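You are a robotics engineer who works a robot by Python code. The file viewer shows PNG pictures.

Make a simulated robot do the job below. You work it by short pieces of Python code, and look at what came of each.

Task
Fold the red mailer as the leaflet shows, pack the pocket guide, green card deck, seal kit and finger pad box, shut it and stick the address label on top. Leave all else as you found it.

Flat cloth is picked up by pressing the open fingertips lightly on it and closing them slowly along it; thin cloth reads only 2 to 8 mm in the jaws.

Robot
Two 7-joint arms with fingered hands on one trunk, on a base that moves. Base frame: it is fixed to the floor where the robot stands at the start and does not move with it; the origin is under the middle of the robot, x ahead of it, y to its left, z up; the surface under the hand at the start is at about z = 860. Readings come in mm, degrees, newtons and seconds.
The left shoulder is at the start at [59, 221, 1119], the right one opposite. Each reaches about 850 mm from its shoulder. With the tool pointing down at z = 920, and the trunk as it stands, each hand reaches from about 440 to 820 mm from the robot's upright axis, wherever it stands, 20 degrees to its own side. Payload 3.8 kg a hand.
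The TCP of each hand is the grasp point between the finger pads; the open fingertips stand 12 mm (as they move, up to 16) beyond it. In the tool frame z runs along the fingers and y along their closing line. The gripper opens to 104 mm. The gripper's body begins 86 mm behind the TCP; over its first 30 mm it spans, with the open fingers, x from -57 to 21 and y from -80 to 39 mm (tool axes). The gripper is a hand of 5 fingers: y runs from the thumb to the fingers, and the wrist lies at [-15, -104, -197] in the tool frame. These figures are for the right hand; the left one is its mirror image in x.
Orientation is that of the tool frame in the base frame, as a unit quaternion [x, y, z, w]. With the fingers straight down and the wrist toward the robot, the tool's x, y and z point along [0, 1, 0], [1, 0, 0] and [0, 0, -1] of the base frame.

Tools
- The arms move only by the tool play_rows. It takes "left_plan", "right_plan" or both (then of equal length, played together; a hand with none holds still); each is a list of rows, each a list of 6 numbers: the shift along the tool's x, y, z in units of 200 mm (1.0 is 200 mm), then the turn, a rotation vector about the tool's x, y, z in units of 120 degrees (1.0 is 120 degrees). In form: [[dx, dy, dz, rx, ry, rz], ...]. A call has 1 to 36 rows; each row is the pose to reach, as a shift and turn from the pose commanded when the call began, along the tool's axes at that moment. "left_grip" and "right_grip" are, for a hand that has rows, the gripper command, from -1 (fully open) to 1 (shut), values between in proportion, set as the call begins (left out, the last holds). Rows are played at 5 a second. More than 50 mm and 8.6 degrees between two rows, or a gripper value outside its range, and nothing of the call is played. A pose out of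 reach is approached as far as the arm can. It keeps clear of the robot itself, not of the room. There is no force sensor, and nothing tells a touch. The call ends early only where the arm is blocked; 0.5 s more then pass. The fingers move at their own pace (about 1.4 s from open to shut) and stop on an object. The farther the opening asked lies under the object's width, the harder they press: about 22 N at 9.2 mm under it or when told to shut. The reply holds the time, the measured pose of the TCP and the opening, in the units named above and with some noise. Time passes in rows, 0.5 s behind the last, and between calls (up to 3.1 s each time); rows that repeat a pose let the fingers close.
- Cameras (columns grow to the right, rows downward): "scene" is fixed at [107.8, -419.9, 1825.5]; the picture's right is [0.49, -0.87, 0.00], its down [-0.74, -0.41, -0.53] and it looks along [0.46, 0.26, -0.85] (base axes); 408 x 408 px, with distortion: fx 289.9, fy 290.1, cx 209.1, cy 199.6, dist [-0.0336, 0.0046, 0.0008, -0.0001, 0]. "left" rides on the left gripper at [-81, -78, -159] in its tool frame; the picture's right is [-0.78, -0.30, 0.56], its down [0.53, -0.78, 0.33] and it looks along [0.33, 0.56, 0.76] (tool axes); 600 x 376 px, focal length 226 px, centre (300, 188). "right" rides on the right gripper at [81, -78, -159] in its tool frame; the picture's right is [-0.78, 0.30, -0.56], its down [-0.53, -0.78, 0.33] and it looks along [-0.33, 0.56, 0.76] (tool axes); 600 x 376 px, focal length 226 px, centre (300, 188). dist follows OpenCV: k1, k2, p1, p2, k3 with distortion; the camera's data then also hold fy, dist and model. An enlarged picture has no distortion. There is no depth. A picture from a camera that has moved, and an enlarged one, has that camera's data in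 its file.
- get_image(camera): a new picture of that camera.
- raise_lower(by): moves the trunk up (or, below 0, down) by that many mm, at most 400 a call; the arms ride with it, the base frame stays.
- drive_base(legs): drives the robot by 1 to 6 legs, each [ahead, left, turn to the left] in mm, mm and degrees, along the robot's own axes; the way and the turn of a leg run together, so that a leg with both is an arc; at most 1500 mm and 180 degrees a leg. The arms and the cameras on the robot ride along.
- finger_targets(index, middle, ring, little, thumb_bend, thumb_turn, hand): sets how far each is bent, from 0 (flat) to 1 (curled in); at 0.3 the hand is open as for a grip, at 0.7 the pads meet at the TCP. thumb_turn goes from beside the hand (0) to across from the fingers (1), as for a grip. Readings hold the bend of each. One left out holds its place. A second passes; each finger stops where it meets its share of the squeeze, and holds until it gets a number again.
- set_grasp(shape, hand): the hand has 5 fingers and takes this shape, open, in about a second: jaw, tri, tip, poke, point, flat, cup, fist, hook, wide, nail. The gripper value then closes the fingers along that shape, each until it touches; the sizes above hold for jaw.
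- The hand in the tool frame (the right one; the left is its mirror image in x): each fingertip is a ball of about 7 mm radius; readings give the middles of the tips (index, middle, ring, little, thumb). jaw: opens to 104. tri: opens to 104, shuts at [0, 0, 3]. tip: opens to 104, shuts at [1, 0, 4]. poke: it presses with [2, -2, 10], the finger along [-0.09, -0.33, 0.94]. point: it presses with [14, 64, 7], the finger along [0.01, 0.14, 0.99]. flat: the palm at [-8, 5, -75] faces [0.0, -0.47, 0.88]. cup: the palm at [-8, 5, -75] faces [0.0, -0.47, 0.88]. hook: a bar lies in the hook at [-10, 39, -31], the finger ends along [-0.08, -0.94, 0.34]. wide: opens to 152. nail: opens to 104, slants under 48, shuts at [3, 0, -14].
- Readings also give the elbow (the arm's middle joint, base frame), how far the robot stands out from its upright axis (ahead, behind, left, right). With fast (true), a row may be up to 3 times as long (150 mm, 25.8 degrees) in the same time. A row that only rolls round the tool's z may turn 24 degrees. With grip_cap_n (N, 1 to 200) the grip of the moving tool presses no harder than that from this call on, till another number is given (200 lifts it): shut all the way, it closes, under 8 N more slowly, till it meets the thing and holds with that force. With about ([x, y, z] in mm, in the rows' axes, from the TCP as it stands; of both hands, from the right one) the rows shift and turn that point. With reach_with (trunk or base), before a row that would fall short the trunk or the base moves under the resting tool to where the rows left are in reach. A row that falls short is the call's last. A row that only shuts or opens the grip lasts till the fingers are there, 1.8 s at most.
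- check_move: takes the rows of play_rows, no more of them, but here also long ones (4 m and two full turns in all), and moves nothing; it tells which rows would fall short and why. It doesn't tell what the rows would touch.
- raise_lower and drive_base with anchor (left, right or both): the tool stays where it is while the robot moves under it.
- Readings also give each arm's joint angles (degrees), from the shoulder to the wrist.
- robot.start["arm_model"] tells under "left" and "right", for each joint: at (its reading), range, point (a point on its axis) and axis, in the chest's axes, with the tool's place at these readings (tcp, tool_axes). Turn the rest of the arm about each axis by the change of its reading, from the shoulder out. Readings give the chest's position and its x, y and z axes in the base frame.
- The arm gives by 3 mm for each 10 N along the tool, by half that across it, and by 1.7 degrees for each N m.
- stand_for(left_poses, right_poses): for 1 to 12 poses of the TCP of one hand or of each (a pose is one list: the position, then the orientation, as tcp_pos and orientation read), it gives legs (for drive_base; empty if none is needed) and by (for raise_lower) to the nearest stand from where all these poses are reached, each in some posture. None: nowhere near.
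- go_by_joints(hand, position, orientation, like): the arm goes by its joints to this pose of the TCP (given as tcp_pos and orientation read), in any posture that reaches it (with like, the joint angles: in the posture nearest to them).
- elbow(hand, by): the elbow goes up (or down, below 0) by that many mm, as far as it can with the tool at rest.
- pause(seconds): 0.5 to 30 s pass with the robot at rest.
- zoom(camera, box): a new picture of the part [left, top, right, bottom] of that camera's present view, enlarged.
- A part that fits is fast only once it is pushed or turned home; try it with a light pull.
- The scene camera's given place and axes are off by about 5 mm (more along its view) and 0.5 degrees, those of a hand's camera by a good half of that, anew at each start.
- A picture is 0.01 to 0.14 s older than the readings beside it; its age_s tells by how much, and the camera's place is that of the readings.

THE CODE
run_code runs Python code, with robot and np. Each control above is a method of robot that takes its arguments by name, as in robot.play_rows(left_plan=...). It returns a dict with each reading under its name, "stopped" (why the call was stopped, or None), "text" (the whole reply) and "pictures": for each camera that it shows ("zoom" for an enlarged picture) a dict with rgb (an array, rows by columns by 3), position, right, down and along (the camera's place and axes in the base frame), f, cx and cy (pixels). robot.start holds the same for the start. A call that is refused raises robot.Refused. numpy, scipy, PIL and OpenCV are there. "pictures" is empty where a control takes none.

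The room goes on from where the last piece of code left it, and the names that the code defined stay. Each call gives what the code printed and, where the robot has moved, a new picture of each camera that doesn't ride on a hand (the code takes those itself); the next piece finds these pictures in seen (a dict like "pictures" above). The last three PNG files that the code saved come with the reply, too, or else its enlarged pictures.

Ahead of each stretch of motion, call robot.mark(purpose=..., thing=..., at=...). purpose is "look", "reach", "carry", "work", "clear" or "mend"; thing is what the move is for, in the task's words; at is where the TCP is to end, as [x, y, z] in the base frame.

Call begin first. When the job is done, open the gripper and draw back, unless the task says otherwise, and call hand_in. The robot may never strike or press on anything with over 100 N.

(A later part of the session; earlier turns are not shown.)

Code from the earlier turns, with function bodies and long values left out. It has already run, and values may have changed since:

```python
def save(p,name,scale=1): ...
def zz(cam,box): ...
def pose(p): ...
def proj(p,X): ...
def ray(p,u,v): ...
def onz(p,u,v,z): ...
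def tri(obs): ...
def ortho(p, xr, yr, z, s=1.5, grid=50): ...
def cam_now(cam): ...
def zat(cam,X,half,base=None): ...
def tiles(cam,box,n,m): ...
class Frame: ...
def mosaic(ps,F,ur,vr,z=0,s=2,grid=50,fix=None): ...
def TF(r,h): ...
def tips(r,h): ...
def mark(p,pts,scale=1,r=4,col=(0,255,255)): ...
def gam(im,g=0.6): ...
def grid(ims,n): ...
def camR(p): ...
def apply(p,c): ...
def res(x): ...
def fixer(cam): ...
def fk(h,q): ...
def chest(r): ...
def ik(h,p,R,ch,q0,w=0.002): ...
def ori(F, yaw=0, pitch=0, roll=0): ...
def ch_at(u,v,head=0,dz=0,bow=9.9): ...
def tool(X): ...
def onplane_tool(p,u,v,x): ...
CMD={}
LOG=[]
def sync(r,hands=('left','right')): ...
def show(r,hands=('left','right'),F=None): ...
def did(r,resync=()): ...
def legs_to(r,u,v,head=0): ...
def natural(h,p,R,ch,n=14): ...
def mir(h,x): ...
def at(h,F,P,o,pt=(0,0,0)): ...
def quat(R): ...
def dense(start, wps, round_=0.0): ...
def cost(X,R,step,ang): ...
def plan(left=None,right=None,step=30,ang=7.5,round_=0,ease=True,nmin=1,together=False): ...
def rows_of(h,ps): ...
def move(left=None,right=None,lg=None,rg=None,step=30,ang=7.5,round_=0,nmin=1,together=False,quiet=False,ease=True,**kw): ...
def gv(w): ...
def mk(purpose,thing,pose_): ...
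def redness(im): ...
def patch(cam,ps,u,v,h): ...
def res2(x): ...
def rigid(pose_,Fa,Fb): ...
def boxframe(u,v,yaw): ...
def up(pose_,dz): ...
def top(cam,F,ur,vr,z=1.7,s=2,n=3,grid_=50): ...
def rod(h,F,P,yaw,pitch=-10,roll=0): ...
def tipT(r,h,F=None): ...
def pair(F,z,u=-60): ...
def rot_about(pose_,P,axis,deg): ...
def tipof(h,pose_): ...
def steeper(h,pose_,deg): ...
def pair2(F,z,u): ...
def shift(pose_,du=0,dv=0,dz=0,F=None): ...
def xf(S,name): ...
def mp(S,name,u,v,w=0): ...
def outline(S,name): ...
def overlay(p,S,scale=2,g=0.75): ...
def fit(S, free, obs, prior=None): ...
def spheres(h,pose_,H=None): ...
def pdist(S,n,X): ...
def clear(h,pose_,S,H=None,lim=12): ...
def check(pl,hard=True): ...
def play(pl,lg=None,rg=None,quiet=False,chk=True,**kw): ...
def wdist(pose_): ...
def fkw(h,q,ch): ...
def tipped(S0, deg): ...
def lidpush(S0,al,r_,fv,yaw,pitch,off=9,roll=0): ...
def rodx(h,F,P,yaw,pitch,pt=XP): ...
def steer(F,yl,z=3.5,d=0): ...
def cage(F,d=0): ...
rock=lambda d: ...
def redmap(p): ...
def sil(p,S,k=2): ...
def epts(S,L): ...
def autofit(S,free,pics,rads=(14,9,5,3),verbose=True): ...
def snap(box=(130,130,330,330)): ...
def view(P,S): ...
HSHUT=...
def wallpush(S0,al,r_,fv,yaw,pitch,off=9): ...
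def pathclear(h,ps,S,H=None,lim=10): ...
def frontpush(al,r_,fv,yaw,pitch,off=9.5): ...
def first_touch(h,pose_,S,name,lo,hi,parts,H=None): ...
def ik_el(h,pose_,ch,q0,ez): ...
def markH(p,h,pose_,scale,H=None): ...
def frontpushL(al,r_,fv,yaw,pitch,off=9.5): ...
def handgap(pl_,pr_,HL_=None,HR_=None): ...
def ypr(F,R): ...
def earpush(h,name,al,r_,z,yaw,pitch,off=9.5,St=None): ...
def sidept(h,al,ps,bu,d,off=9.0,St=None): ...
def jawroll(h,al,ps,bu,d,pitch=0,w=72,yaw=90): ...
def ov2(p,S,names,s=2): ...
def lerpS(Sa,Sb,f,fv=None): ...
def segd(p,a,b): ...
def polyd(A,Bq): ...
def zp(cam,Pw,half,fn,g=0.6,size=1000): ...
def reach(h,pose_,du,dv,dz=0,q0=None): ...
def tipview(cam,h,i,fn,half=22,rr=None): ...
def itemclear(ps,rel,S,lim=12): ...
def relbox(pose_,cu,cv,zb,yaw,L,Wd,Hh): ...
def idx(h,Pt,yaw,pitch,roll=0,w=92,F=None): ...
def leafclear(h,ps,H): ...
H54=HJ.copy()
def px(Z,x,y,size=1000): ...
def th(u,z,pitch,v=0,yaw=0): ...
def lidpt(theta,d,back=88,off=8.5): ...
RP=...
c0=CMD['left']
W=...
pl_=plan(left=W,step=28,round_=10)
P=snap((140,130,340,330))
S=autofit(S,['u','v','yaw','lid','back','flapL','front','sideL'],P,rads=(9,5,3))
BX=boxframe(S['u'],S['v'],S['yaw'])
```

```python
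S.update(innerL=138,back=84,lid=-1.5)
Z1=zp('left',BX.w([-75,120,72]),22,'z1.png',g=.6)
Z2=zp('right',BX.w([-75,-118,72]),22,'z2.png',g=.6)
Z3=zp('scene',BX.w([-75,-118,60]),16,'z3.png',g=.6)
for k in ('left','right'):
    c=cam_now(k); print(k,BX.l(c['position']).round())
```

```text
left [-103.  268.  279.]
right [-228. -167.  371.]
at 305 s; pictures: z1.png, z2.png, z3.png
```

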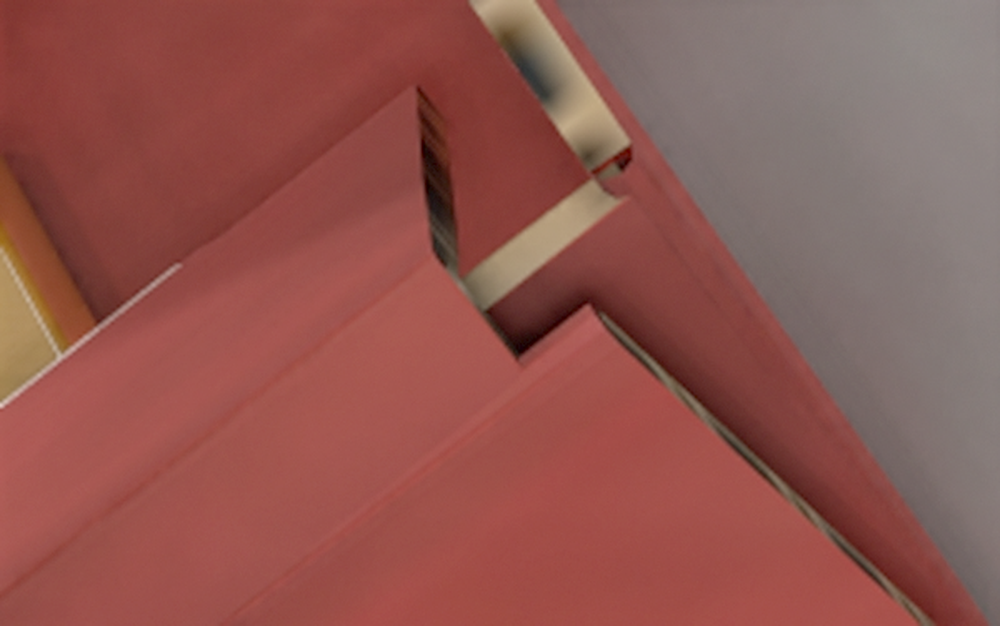

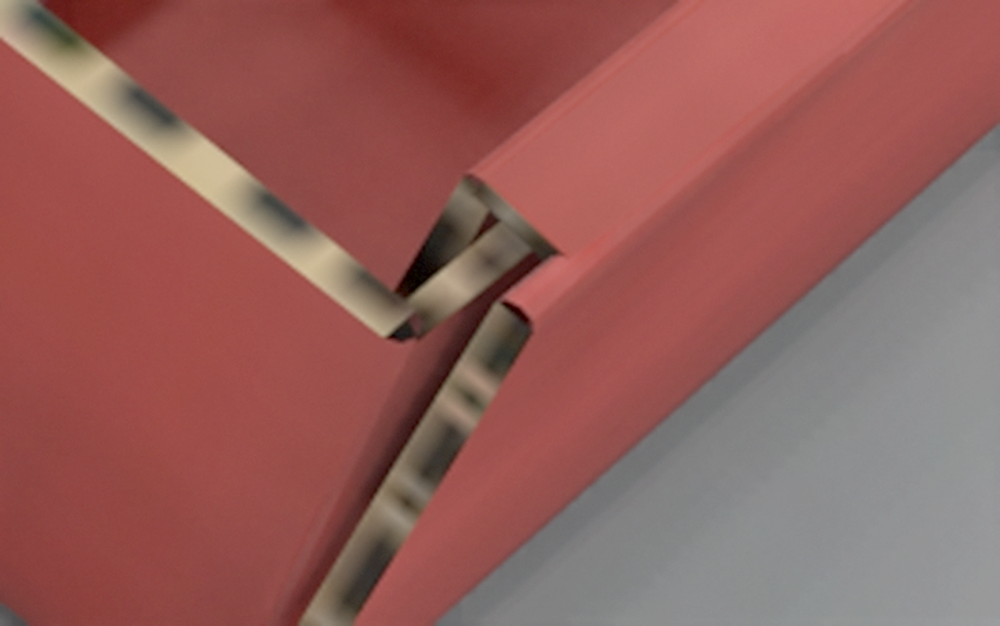

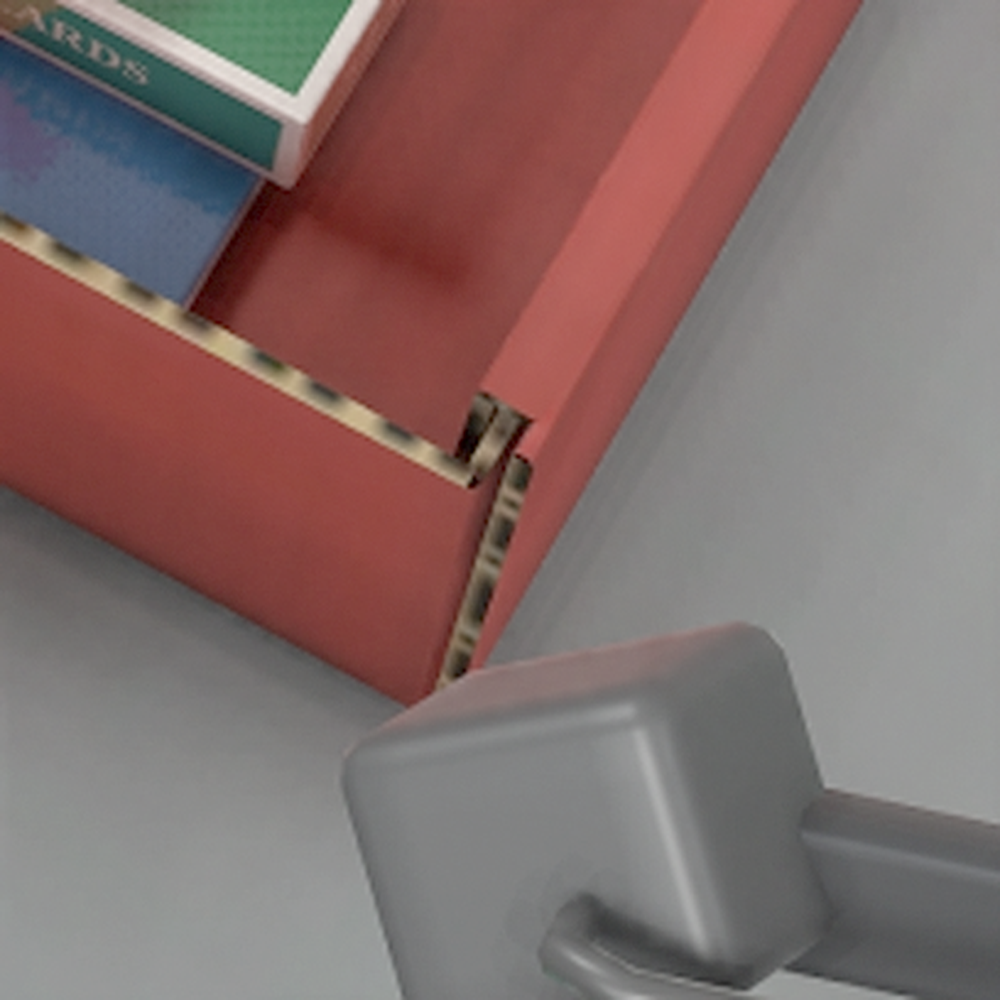

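```python
S=autofit(S,['u','v','yaw','lid','front'],P,rads=(5,3))
S.update(sideL=85,innerL=137)
BX=boxframe(S['u'],S['v'],S['yaw'])
K0=at('left',BX,[-40,109,52],(-90,0)); K1=at('left',BX,[-40,117,28],(-90,0)); K2=at('left',BX,[-40,117,18],(-90,0))
W=[at('left',BX,[-43,122,112],(-91,0)),at('left',BX,[-41,108,88],(-90,0)),K0]
pl_=plan(left=W,step=28,round_=10)
print(BX.l(CMD['left'][0]).round(),ypr(BX,CMD['left'][1]))
print(len(pl_['left']),check(pl_,hard=False))
for p_ in pl_['left']: print(BX.l(p_[0]).round(),clear('left',p_,S,H54,lim=12))
Sx=dict(S); Sx.update(sideL=90,innerL=180)
print(clear('left',K2,Sx,HSHUT,lim=14)); print(HSHUT[15:22])
print(LOG[-2]['left_bend'],LOG[-3]['left_bend'],LOG[-1]['left_bend'])
```

```text
n 720 med 1.01 {'u': (205.0, 0.1), 'v': (-8.6, 0.1), 'yaw': (16.3, 0.1), 'lid': (0.7, 0.1), 'front': (84.8, 0.2)}
[-28. 183. 118.] (np.float64(-94.3), np.float64(-0.0), np.float64(0.0))
6 True
[-31. 169. 117.] {}
[-37. 144. 114.] {'flapL': (10.6, 33)}
[-42. 121. 109.] {}
[-41. 109.  87.] {'flapL': (10.7, 34), 'sideL': (9.8, 17), 'spineL': (9.8, 17)}
[-40. 109.  62.] {'flapL': (7.7, 34), 'sideL': (10.0, 17), 'spineL': (10.9, 18), 'innerL': (7.7, 0)}
[-40. 109.  52.] {'flapL': (7.3, 34), 'sideL': (9.7, 19), 'spineL': (9.7, 19), 'innerL': (0.0, 10)}
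{'base': (5.2, 0), 'earFL': (-1.5, 17), 'earBL': (4.9, 15), 'sideL': (-3.6, 17), 'spineL': (9.7, 20), 'innerL': (-2.6, 10), 'table': (7.3, 0)}
[[-42.   10.  -12.    7. ]
 [-42.   24.  -40.    9. ]
 [  0.   -8.    3.    7.5]
 [  0.  -17.  -14.    9. ]
 [  0.  -27.  -42.   12. ]
 [  0.  -30.  -70.   18. ]
 [  8.   25.  -75.   16. ]]
[0.64, 0.71, 0.72, 0.75, 0.71, 1.0] [0.49, 0.51, 0.55, 0.61, 0.65, 1.0] [0.49, 0.49, 0.5, 0.49, 0.48, 1.0]
at 305 s; pictures: scene
```

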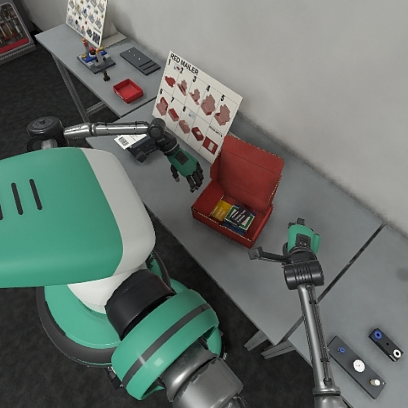

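```python
mk('mend','left inner panel',K1)
r=play(pl_,quiet=True)
p2=plan(left=[K1],step=7,ease=False); p2['left']+=[K1]
r=play(p2,lg=1,quiet=True)
print(BX.l(tips(r,'left')).round(1),r['left_bend'])
r=did(robot.finger_targets(hand='left',index=.9,middle=.9,thumb_bend=.72))
show(r,('left',)); print(BX.l(tips(r,'left')).round(1),r['left_bend'])
Z1=zp('right',BX.w([38,110,4]),22,'z1.png',g=.5)
Z2=zp('scene',BX.w([0,60,25]),60,'z2.png')
Z3=zp('left',BX.w([-65,118,60]),70,'z3.png')
```

```text
[[-46.8  86.5  24.6]
 [-29.8  89.3  24.4]
 [-13.1  92.4  28.3]
 [  1.   98.4  41.8]
 [-40.5 134.9  26.1]] [0.52, 0.55, 0.58, 0.64, 0.62, 1.0]
t 309.2 stopped None
left tcp [133.5  91.6  28.5] lag [-0.3 -0.9  0.5] rot [-0.2  0.2  0.1] w 7.2 q [ 38.  62. -57. 116.  81. -53. -32.]
[[-48.6 104.9  27.3]
 [-30.6 105.2  29.3]
 [-13.   93.4  26.9]
 [  2.6  97.5  40.3]
 [-38.9 126.9  26.4]] [0.7, 0.7, 0.58, 0.63, 0.68, 1.0]
at 309 s; pictures: scene, z1.png, z2.png, z3.png
```

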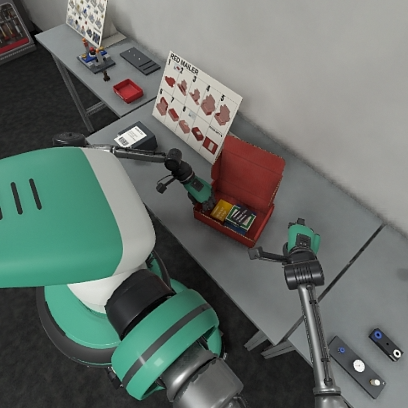

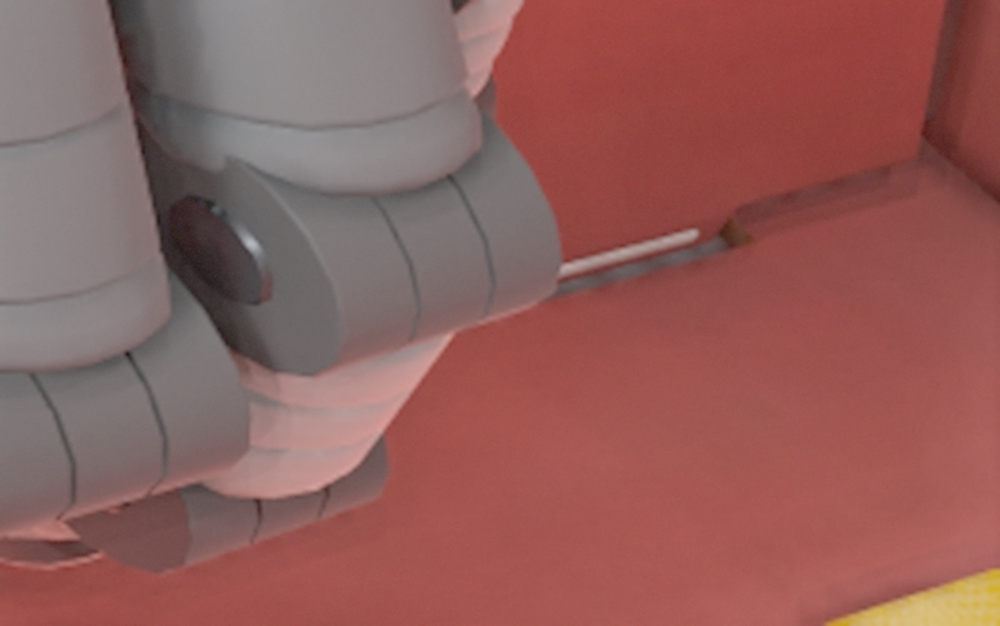

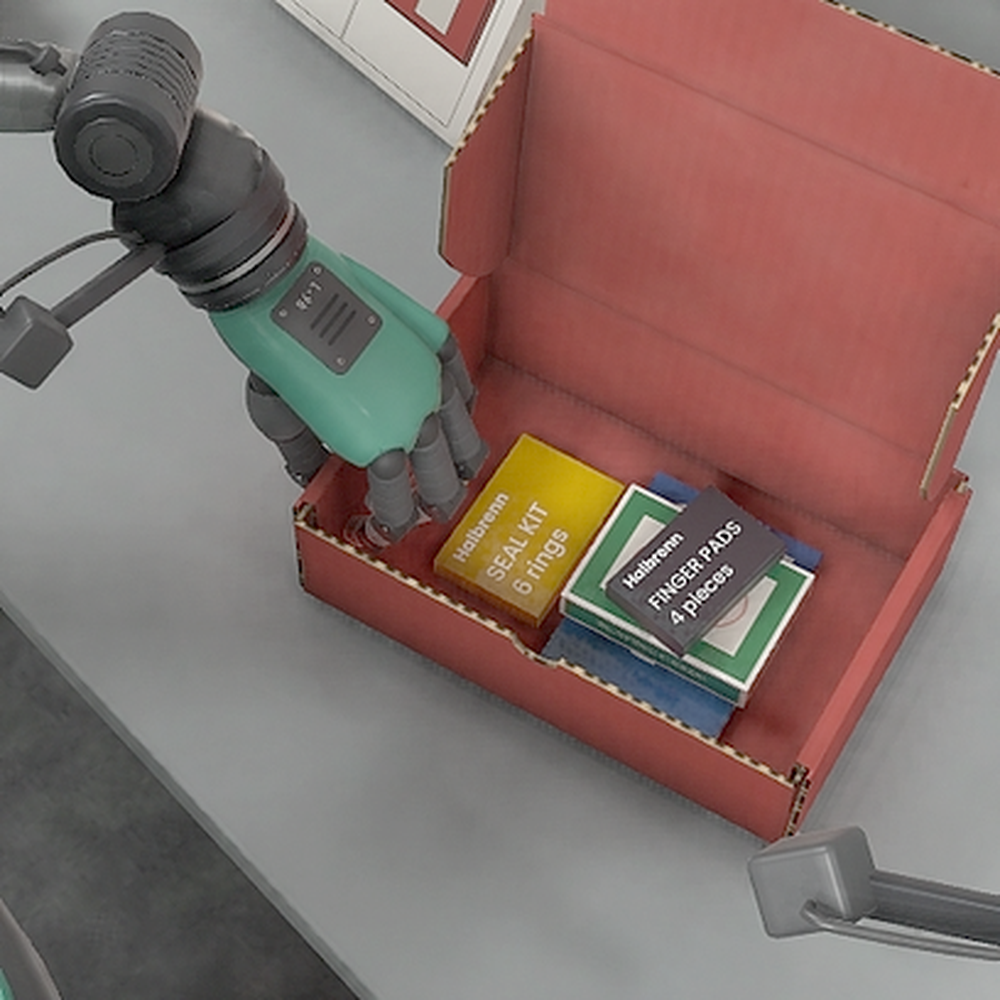

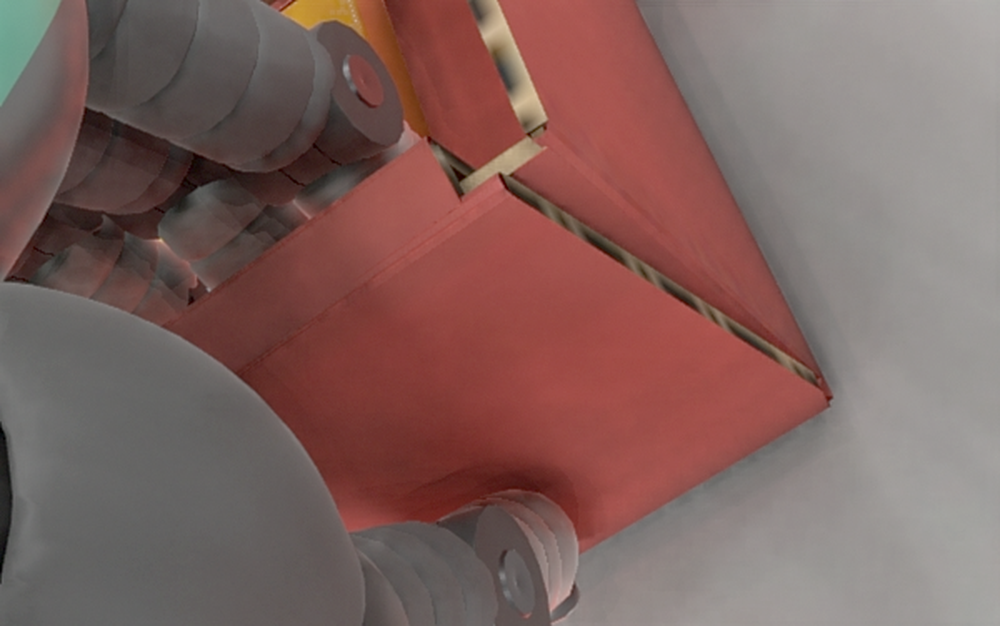

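```python
Za=Z1; Zs0=Z3
mk('mend','left inner panel',K2)
r=move(left=[K2],step=4,ease=False)
print(BX.l(tips(r,'left')).round(1),r['left_bend'])
Z1=zp('right',BX.w([38,110,4]),22,'z1.png',g=.5)
Z2=zp('scene',BX.w([-70,118,60]),16,'z2.png')
Z3=zp('left',BX.w([-65,118,60]),70,'z3.png')
```

```text
t 310.3 stopped None
left tcp [135.   93.1  25.4] lag [1.2 0.6 7.4] rot [-0.1 -0.  -0. ] w 6.3 q [ 38.  61. -57. 116.  81. -52. -33.]
right tcp [ 160.8 -252.5  228.3] lag [-0.5  0.3 -1.4] rot [ 0.1 -0.  -0.1] w 92.6 q [  6. 101.  -2. 138.  76. -39.  30.]
[[-47.  108.3  25.2]
 [-28.8 106.9  27.8]
 [-11.2  94.3  23.9]
 [  4.4  98.4  37.3]
 [-36.9 125.7  22.8]] [0.71, 0.71, 0.58, 0.63, 0.71, 1.0]
at 311 s; pictures: scene, z1.png, z2.png, z3.png
```

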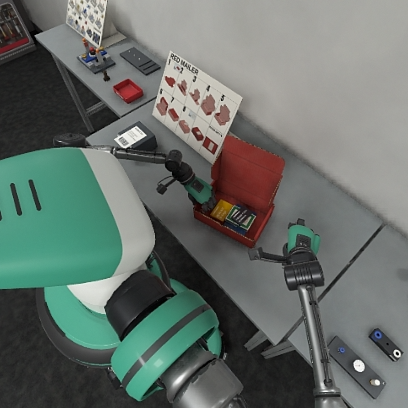

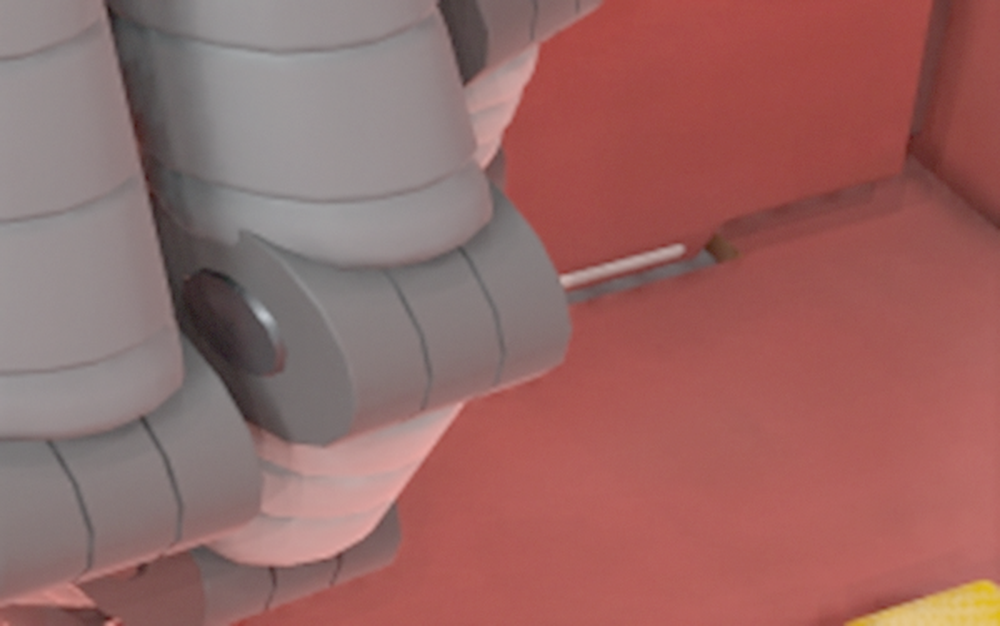

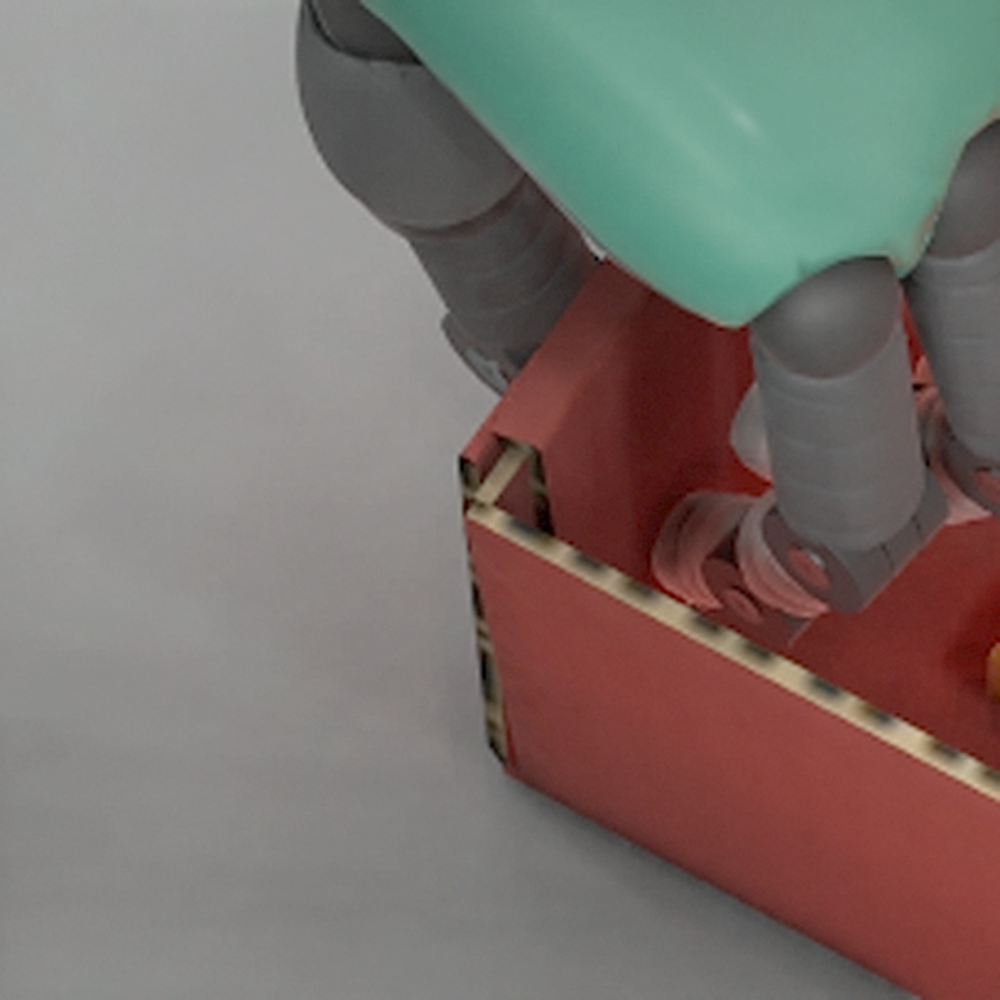

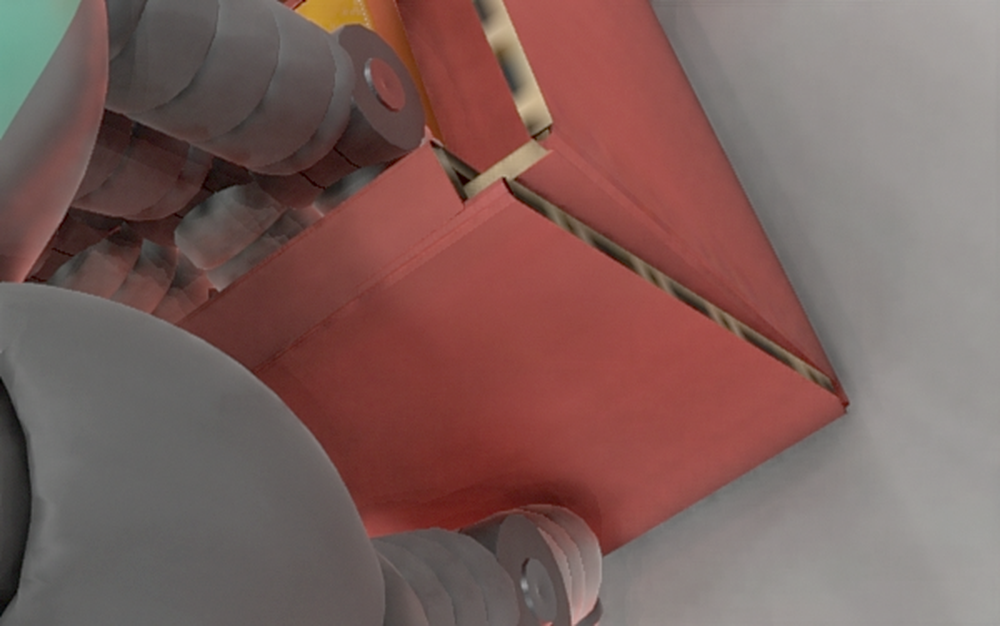

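```python
P=snap((140,130,340,330))
S.update(innerL=180,sideL=90)
S=autofit(S,['u','v','yaw','lid','front','back'],P,rads=(5,3)); BX=boxframe(S['u'],S['v'],S['yaw'])
Zl=zp('left',BX.w([-75,118,76]),30,'z1.png',g=.6)
Zs=zp('scene',BX.w([-75,118,72]),8,'z2.png',g=.6)
Zr=zp('right',BX.w([72,116,74]),20,'z3.png',g=.6)
for k in ('left','right','scene'): print(k,BX.l(cam_now(k)['position']).round())
```

```text
n 580 med 1.29 {'u': (207.5, 0.1), 'v': (-10.8, 0.1), 'yaw': (16.4, 0.1), 'lid': (-4.1, 0.8), 'front': (84.9, 0.3), 'back': (87.8, 0.5)}
left [-123.  197.  184.]
right [-233. -164.  372.]
scene [-482. -197.  965.]
at 311 s; pictures: z1.png, z2.png, z3.png
```

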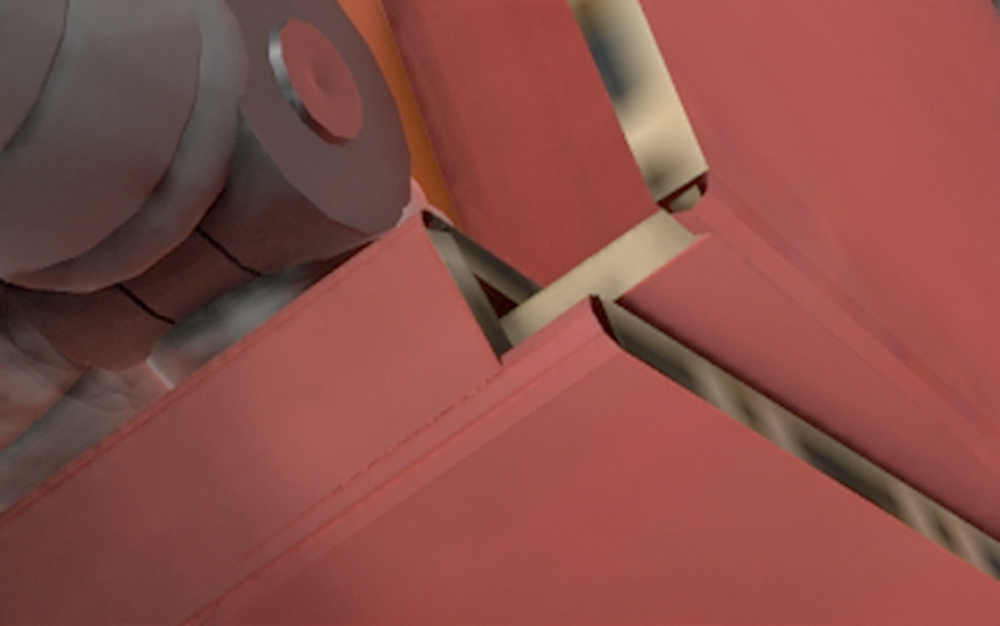

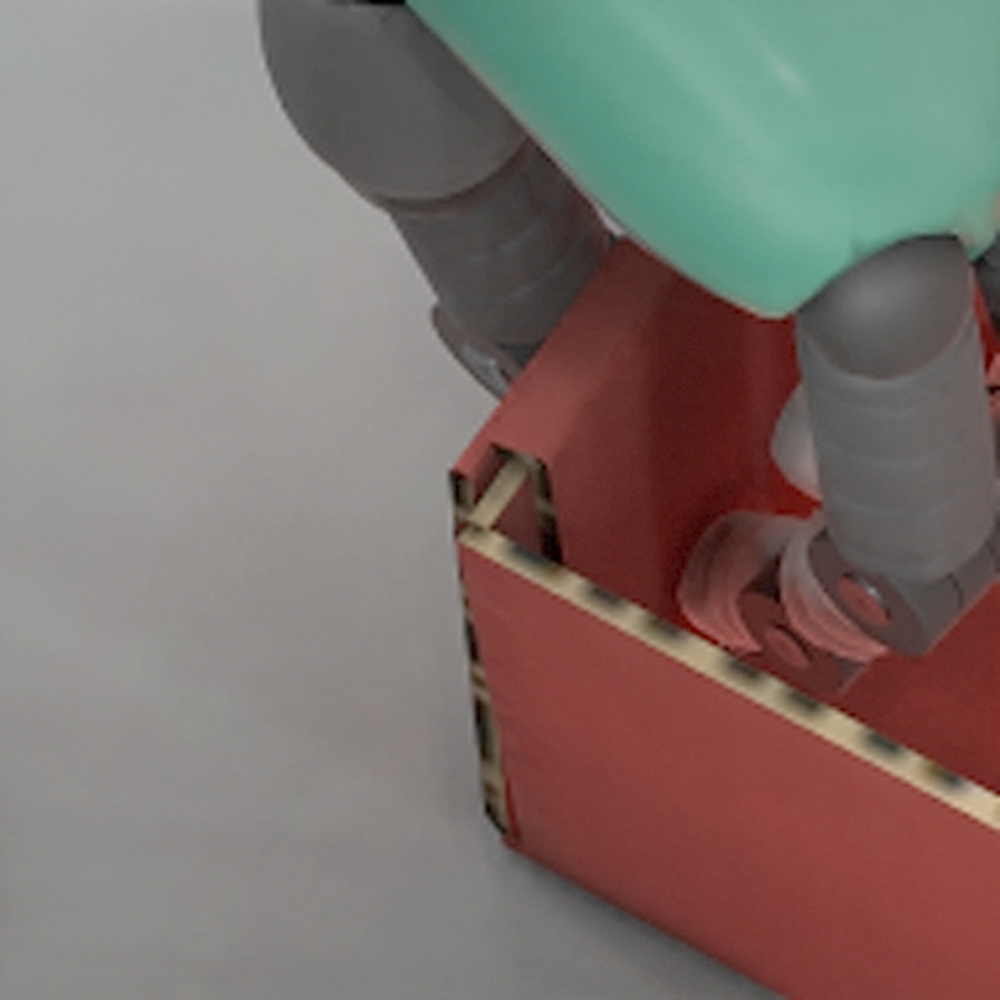

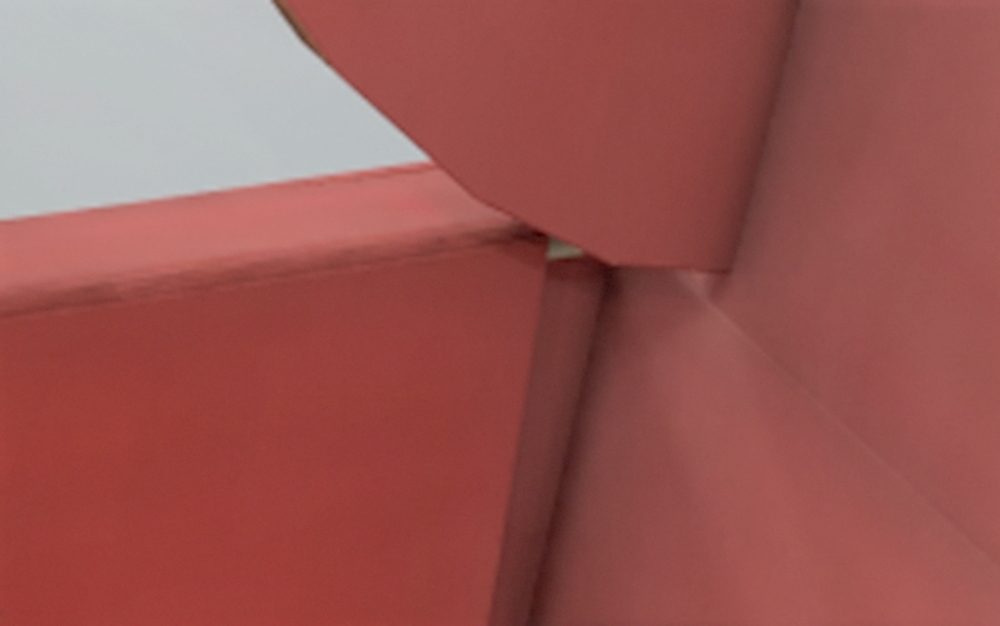

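```python
def onplane(Z,x,y,axis,val):
    d=BX.R.T@ray(Z,*px(Z,x,y)); c=BX.l(Z['position']); return c+d*(val-c[axis])/d[axis]
for nm,Z,a,b in (('left',Zl,(503,366),(421,211)),('scene',Zs,(491,446),(541,460))):
    for u0 in (-73,-74.3,-76):
        A=onplane(Z,*a,0,u0); B=onplane(Z,*b,0,u0); d=B-A
        print(nm,u0,A.round(1),B.round(1),'len',np.linalg.norm(d).round(1),'tilt',np.degrees(np.arctan2(d[2],-d[1])).round(1))
# front wall top edge as level reference
for nm,Z,a,b in (('left',Zl,(707,172),(632,0)),('scene',Zs,(462,545),(1000,832))):
    A=onplane(Z,*a,0,-85); B=onplane(Z,*b,0,-85); d=B-A; print('ref',nm,A.round(1),B.round(1),np.degrees(np.arctan2(d[2],-d[1])).round(1))
```

```text
left -73 [-73.  117.9  73. ] [-73.  111.1  75.1] len 7.1 tilt 17.2
left -74.3 [-74.3 120.   75.8] [-74.3 113.4  77.9] len 6.9 tilt 17.2
left -76 [-76.  122.8  79.5] [-76.  116.4  81.5] len 6.7 tilt 17.2
scene -73 [-73.  119.9  78. ] [-73.  114.1  80.6] len 6.4 tilt 23.5
scene -74.3 [-74.3 118.9  80.8] [-74.3 113.1  83.4] len 6.3 tilt 23.5
scene -76 [-76.  117.6  84.5] [-76.  111.8  87.1] len 6.3 tilt 23.5
ref left [-85.  118.8  76.8] [-85.  110.3  77. ] 1.1
ref scene [-85.  115.3  81.2] [-85.   55.4  81.4] 0.2
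at 311 s; pictures: none, as the robot has not moved
```

```python
pL_,RL_=TF(r,'left')
def tool(X): return RL_.T@(X-pL_)
X,e=tri([(Zl,*px(Zl,322,82)),(Zs,*px(Zs,862,598))]); print('PIP disc',BX.l(X).round(1),tool(X).round(1),np.round(e,1))
for nm,(x,y),u0 in (('PIP',(862,598),-55),('DIP',(785,647),-55),('MCP',(885,305),-47),('tip',(725,575),-47),('thumbIP',(490,362),-45)):
    A=onplane(Zs,x,y,0,u0); print(nm,A.round(1),tool(BX.w(A)).round(1))
A=onplane(Zl,322,82,0,-55); print('PIP left cam',A.round(1),tool(BX.w(A)).round(1))
print(r['left_fingertips'], BX.l(tips(r,'left')).round(1), BX.l(pL_).round(1))
Z=zp('left',BX.w([-50,110,75]),150,'z1.png',g=.55)
Z=zp('right',BX.w([-30,110,75]),90,'z2.png',g=.55)
```

```text
PIP disc [-61.   86.7  58. ] [-20.7  33.5 -32.6] [1.4 1.4]
PIP [-55.   89.9  48.4] [-14.7  30.3 -22.9]
DIP [-55.   99.4  29.6] [-14.7  20.7  -4.2]
MCP [-47.   91.3  91.8] [ -6.7  29.  -66.4]
tip [-47.  111.9  20.7] [-6.7  8.2  4.8]
thumbIP [-45.  140.6  35. ] [ -4.8 -20.5  -9.7]
PIP left cam [-55.   73.3  42.6] [-14.6  46.9 -17.1]
[[-8.3, 8.9, 0.2], [9.9, 10.3, -2.4], [27.5, 22.9, 1.5], [43.1, 18.8, -11.9], [1.8, -8.5, 2.6]] [[-48.6 111.2  25.2]
 [-30.4 109.8  27.8]
 [-12.8  97.1  23.9]
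 [  2.8 101.2  37.3]
 [-38.4 128.6  22.8]] [-40.2 120.1  25.4]
at 311 s; pictures: z1.png, z2.png
```

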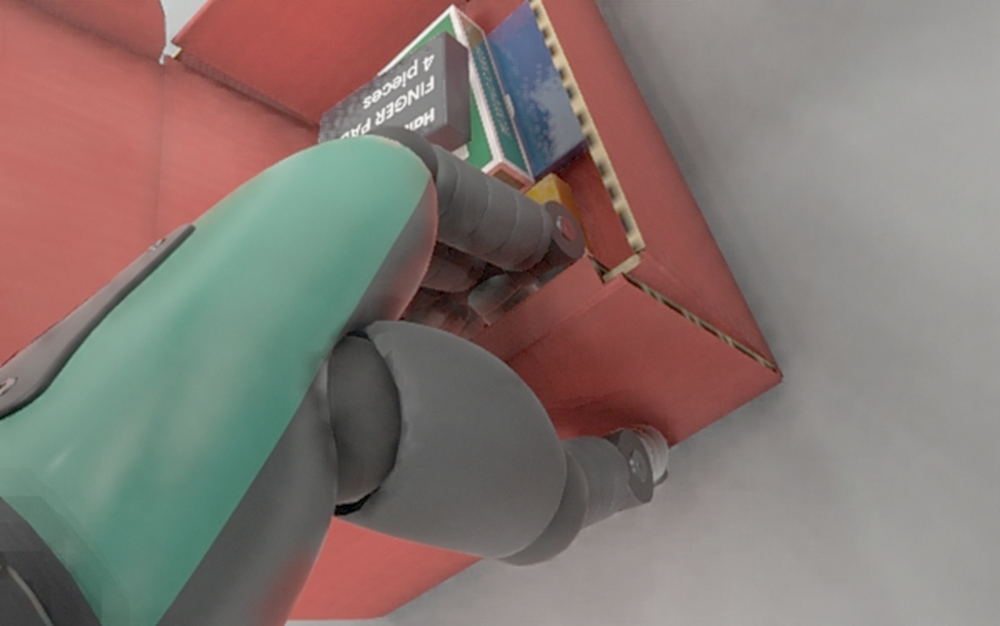

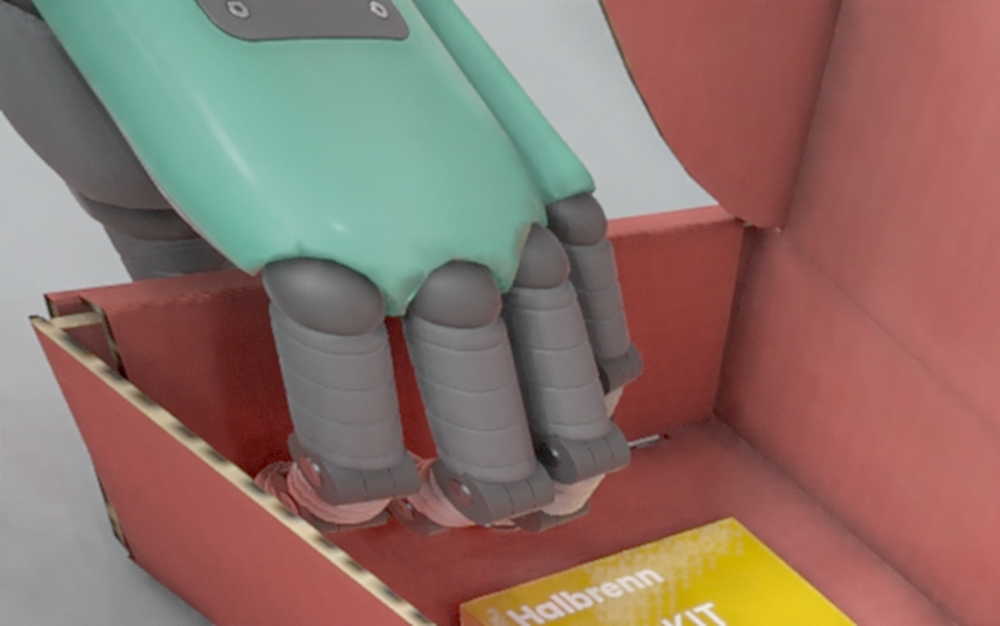

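```python
c0=CMD['left']; piv=TF(r,'left')[0]
Rn=at('left',BX,[0,0,0],(-90,-8))[1]
K3=(c0[0]+np.array([0,0,-7.]),Rn)
print(clear('left',(piv+np.array([0,0,-4.]),Rn),S,HSHUT,lim=8))
mk('mend','left inner panel',K3)
r=move(left=[K3],step=2.5,ang=3,ease=False)
print(BX.l(tips(r,'left')).round(1),r['left_bend'])
Z1=zp('right',BX.w([38,110,4]),22,'z1.png',g=.5)
Zs=zp('scene',BX.w([-75,118,72]),8,'z2.png',g=.6)
Z3=zp('right',BX.w([-72,116,74]),20,'z3.png',g=.6)
```

```text
{'base': (7.6, 0), 'earFL': (-2.8, 10), 'earBL': (3.0, 15), 'sideL': (-0.7, 10), 'spineL': (7.2, 20), 'innerL': (-6.2, 10)}
t 311.5 stopped None
left tcp [135.2  90.1  22.2] lag [ 1.5 -2.4 11.2] rot [-0.4 -0.4 -0.1] w 5.6 q [ 42.  57. -60. 115.  73. -61. -26.]
right tcp [ 160.4 -252.8  228.5] lag [-0.9 -0.  -1.2] rot [ 0.1 -0.  -0.1] w 92.6 q [  6. 101.  -2. 138.  76. -39.  30.]
[[-47.4 109.5  21.9]
 [-32.3 108.5  25. ]
 [-13.3  94.6  17.9]
 [  2.2  96.9  31.8]
 [-39.2 127.   20.4]] [0.71, 0.72, 0.58, 0.63, 0.68, 1.0]
at 312 s; pictures: scene, z1.png, z2.png, z3.png
```

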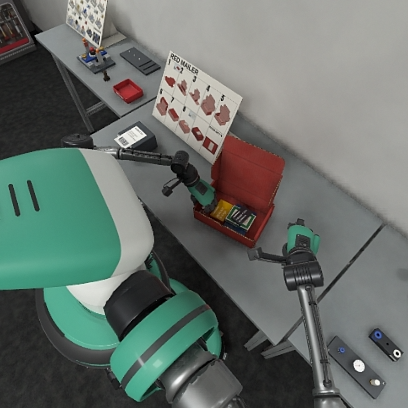

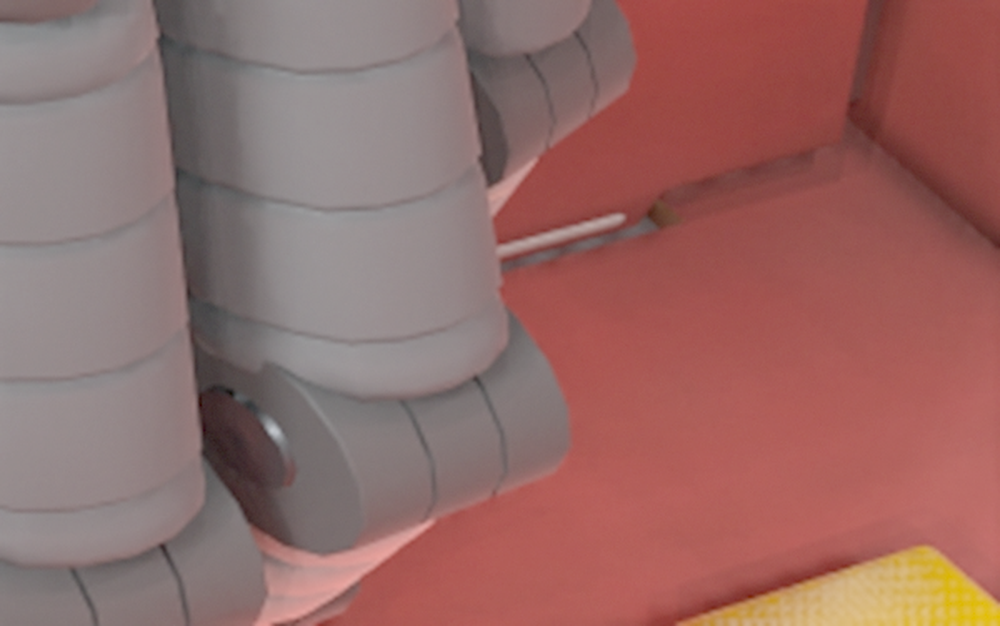

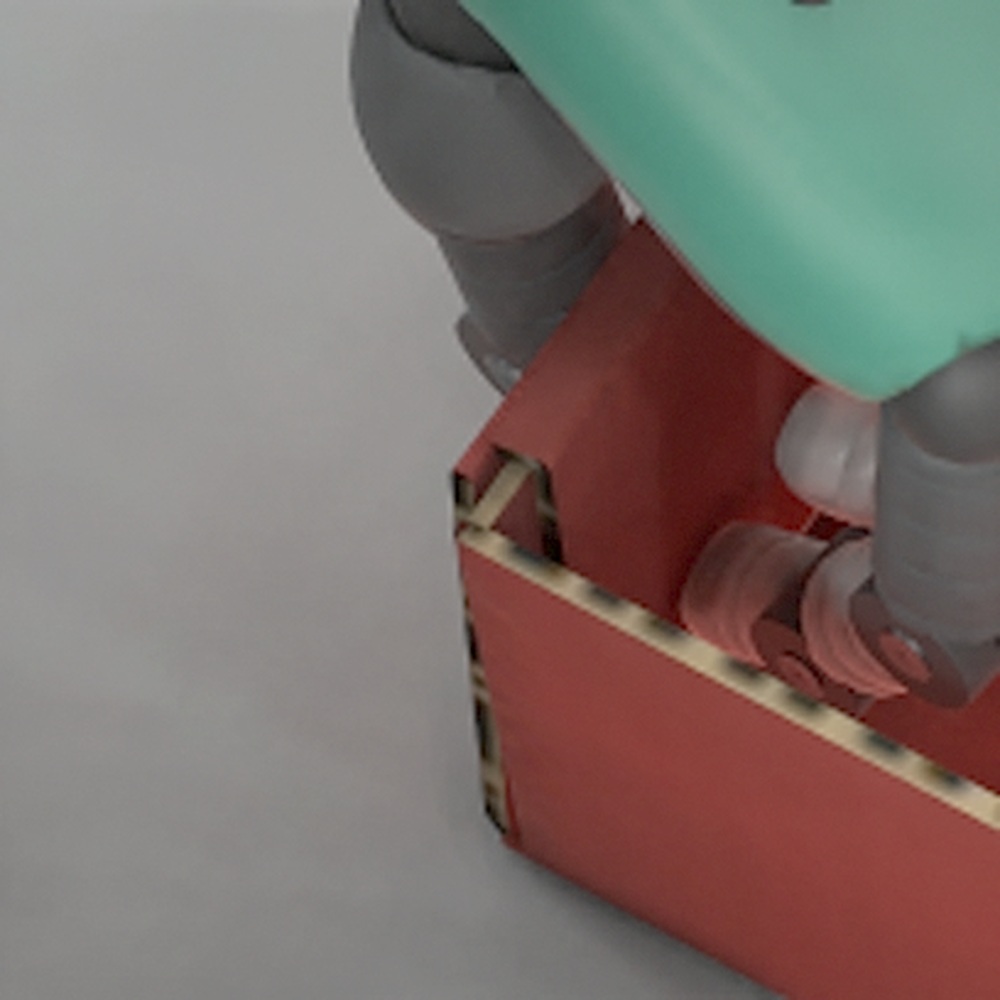

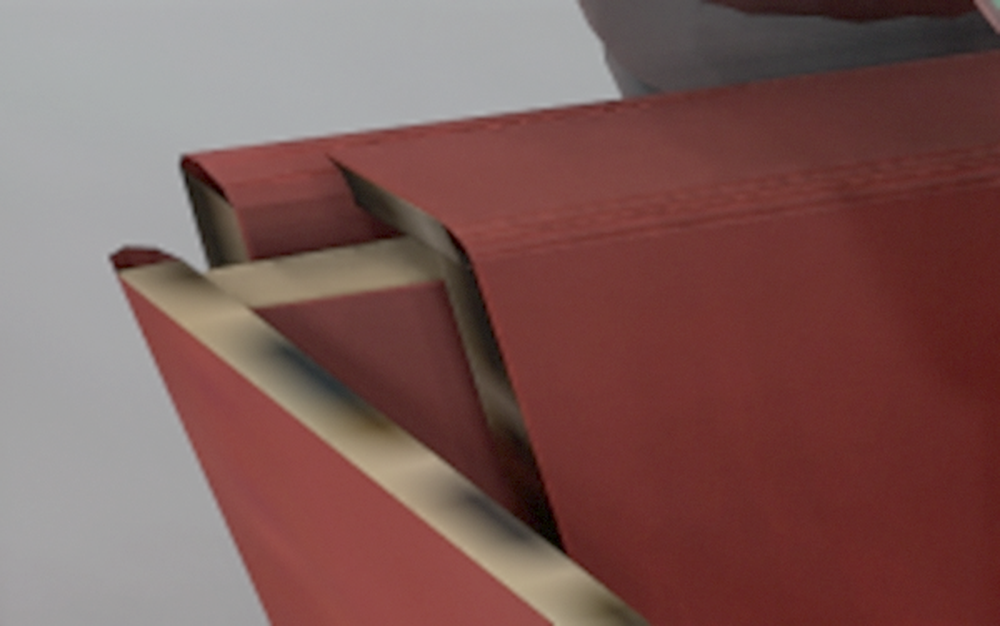

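```python
for nm,Z,a,b in (('right cam',Z3,(327,155),(445,220)),('scene',Zs,(494,447),(543,465))):
    A=onplane(Z,*a,0,-74.3); B=onplane(Z,*b,0,-74.3); d=B-A
    print(nm,A.round(1),B.round(1),'len',np.linalg.norm(d).round(1),'tilt',np.degrees(np.arctan2(d[2],-d[1])).round(1))
A=onplane(Z3,120,272,0,-85); B=onplane(Z3,555,626,0,-85); d=B-A; print('ref',A.round(1),B.round(1),np.degrees(np.arctan2(d[2],-d[1])).round(1))
Zq=zp('right',BX.w([-74,-118,74]),20,'z1.png',g=.6)
Zt=zp('right',BX.w([-38,112,4]),20,'z2.png',g=.5)
Zu=zp('scene',BX.w([38,112,4]),8,'z3.png',g=.5)
```

```text
right cam [-74.3 120.   79.7] [-74.3 113.8  81.8] len 6.5 tilt 19.0
scene [-74.3 118.6  81. ] [-74.3 112.9  82.6] len 5.9 tilt 16.0
ref [-85.  115.1  80.1] [-85.   94.9  79.6] -1.4
at 312 s; pictures: z1.png, z2.png, z3.png
```

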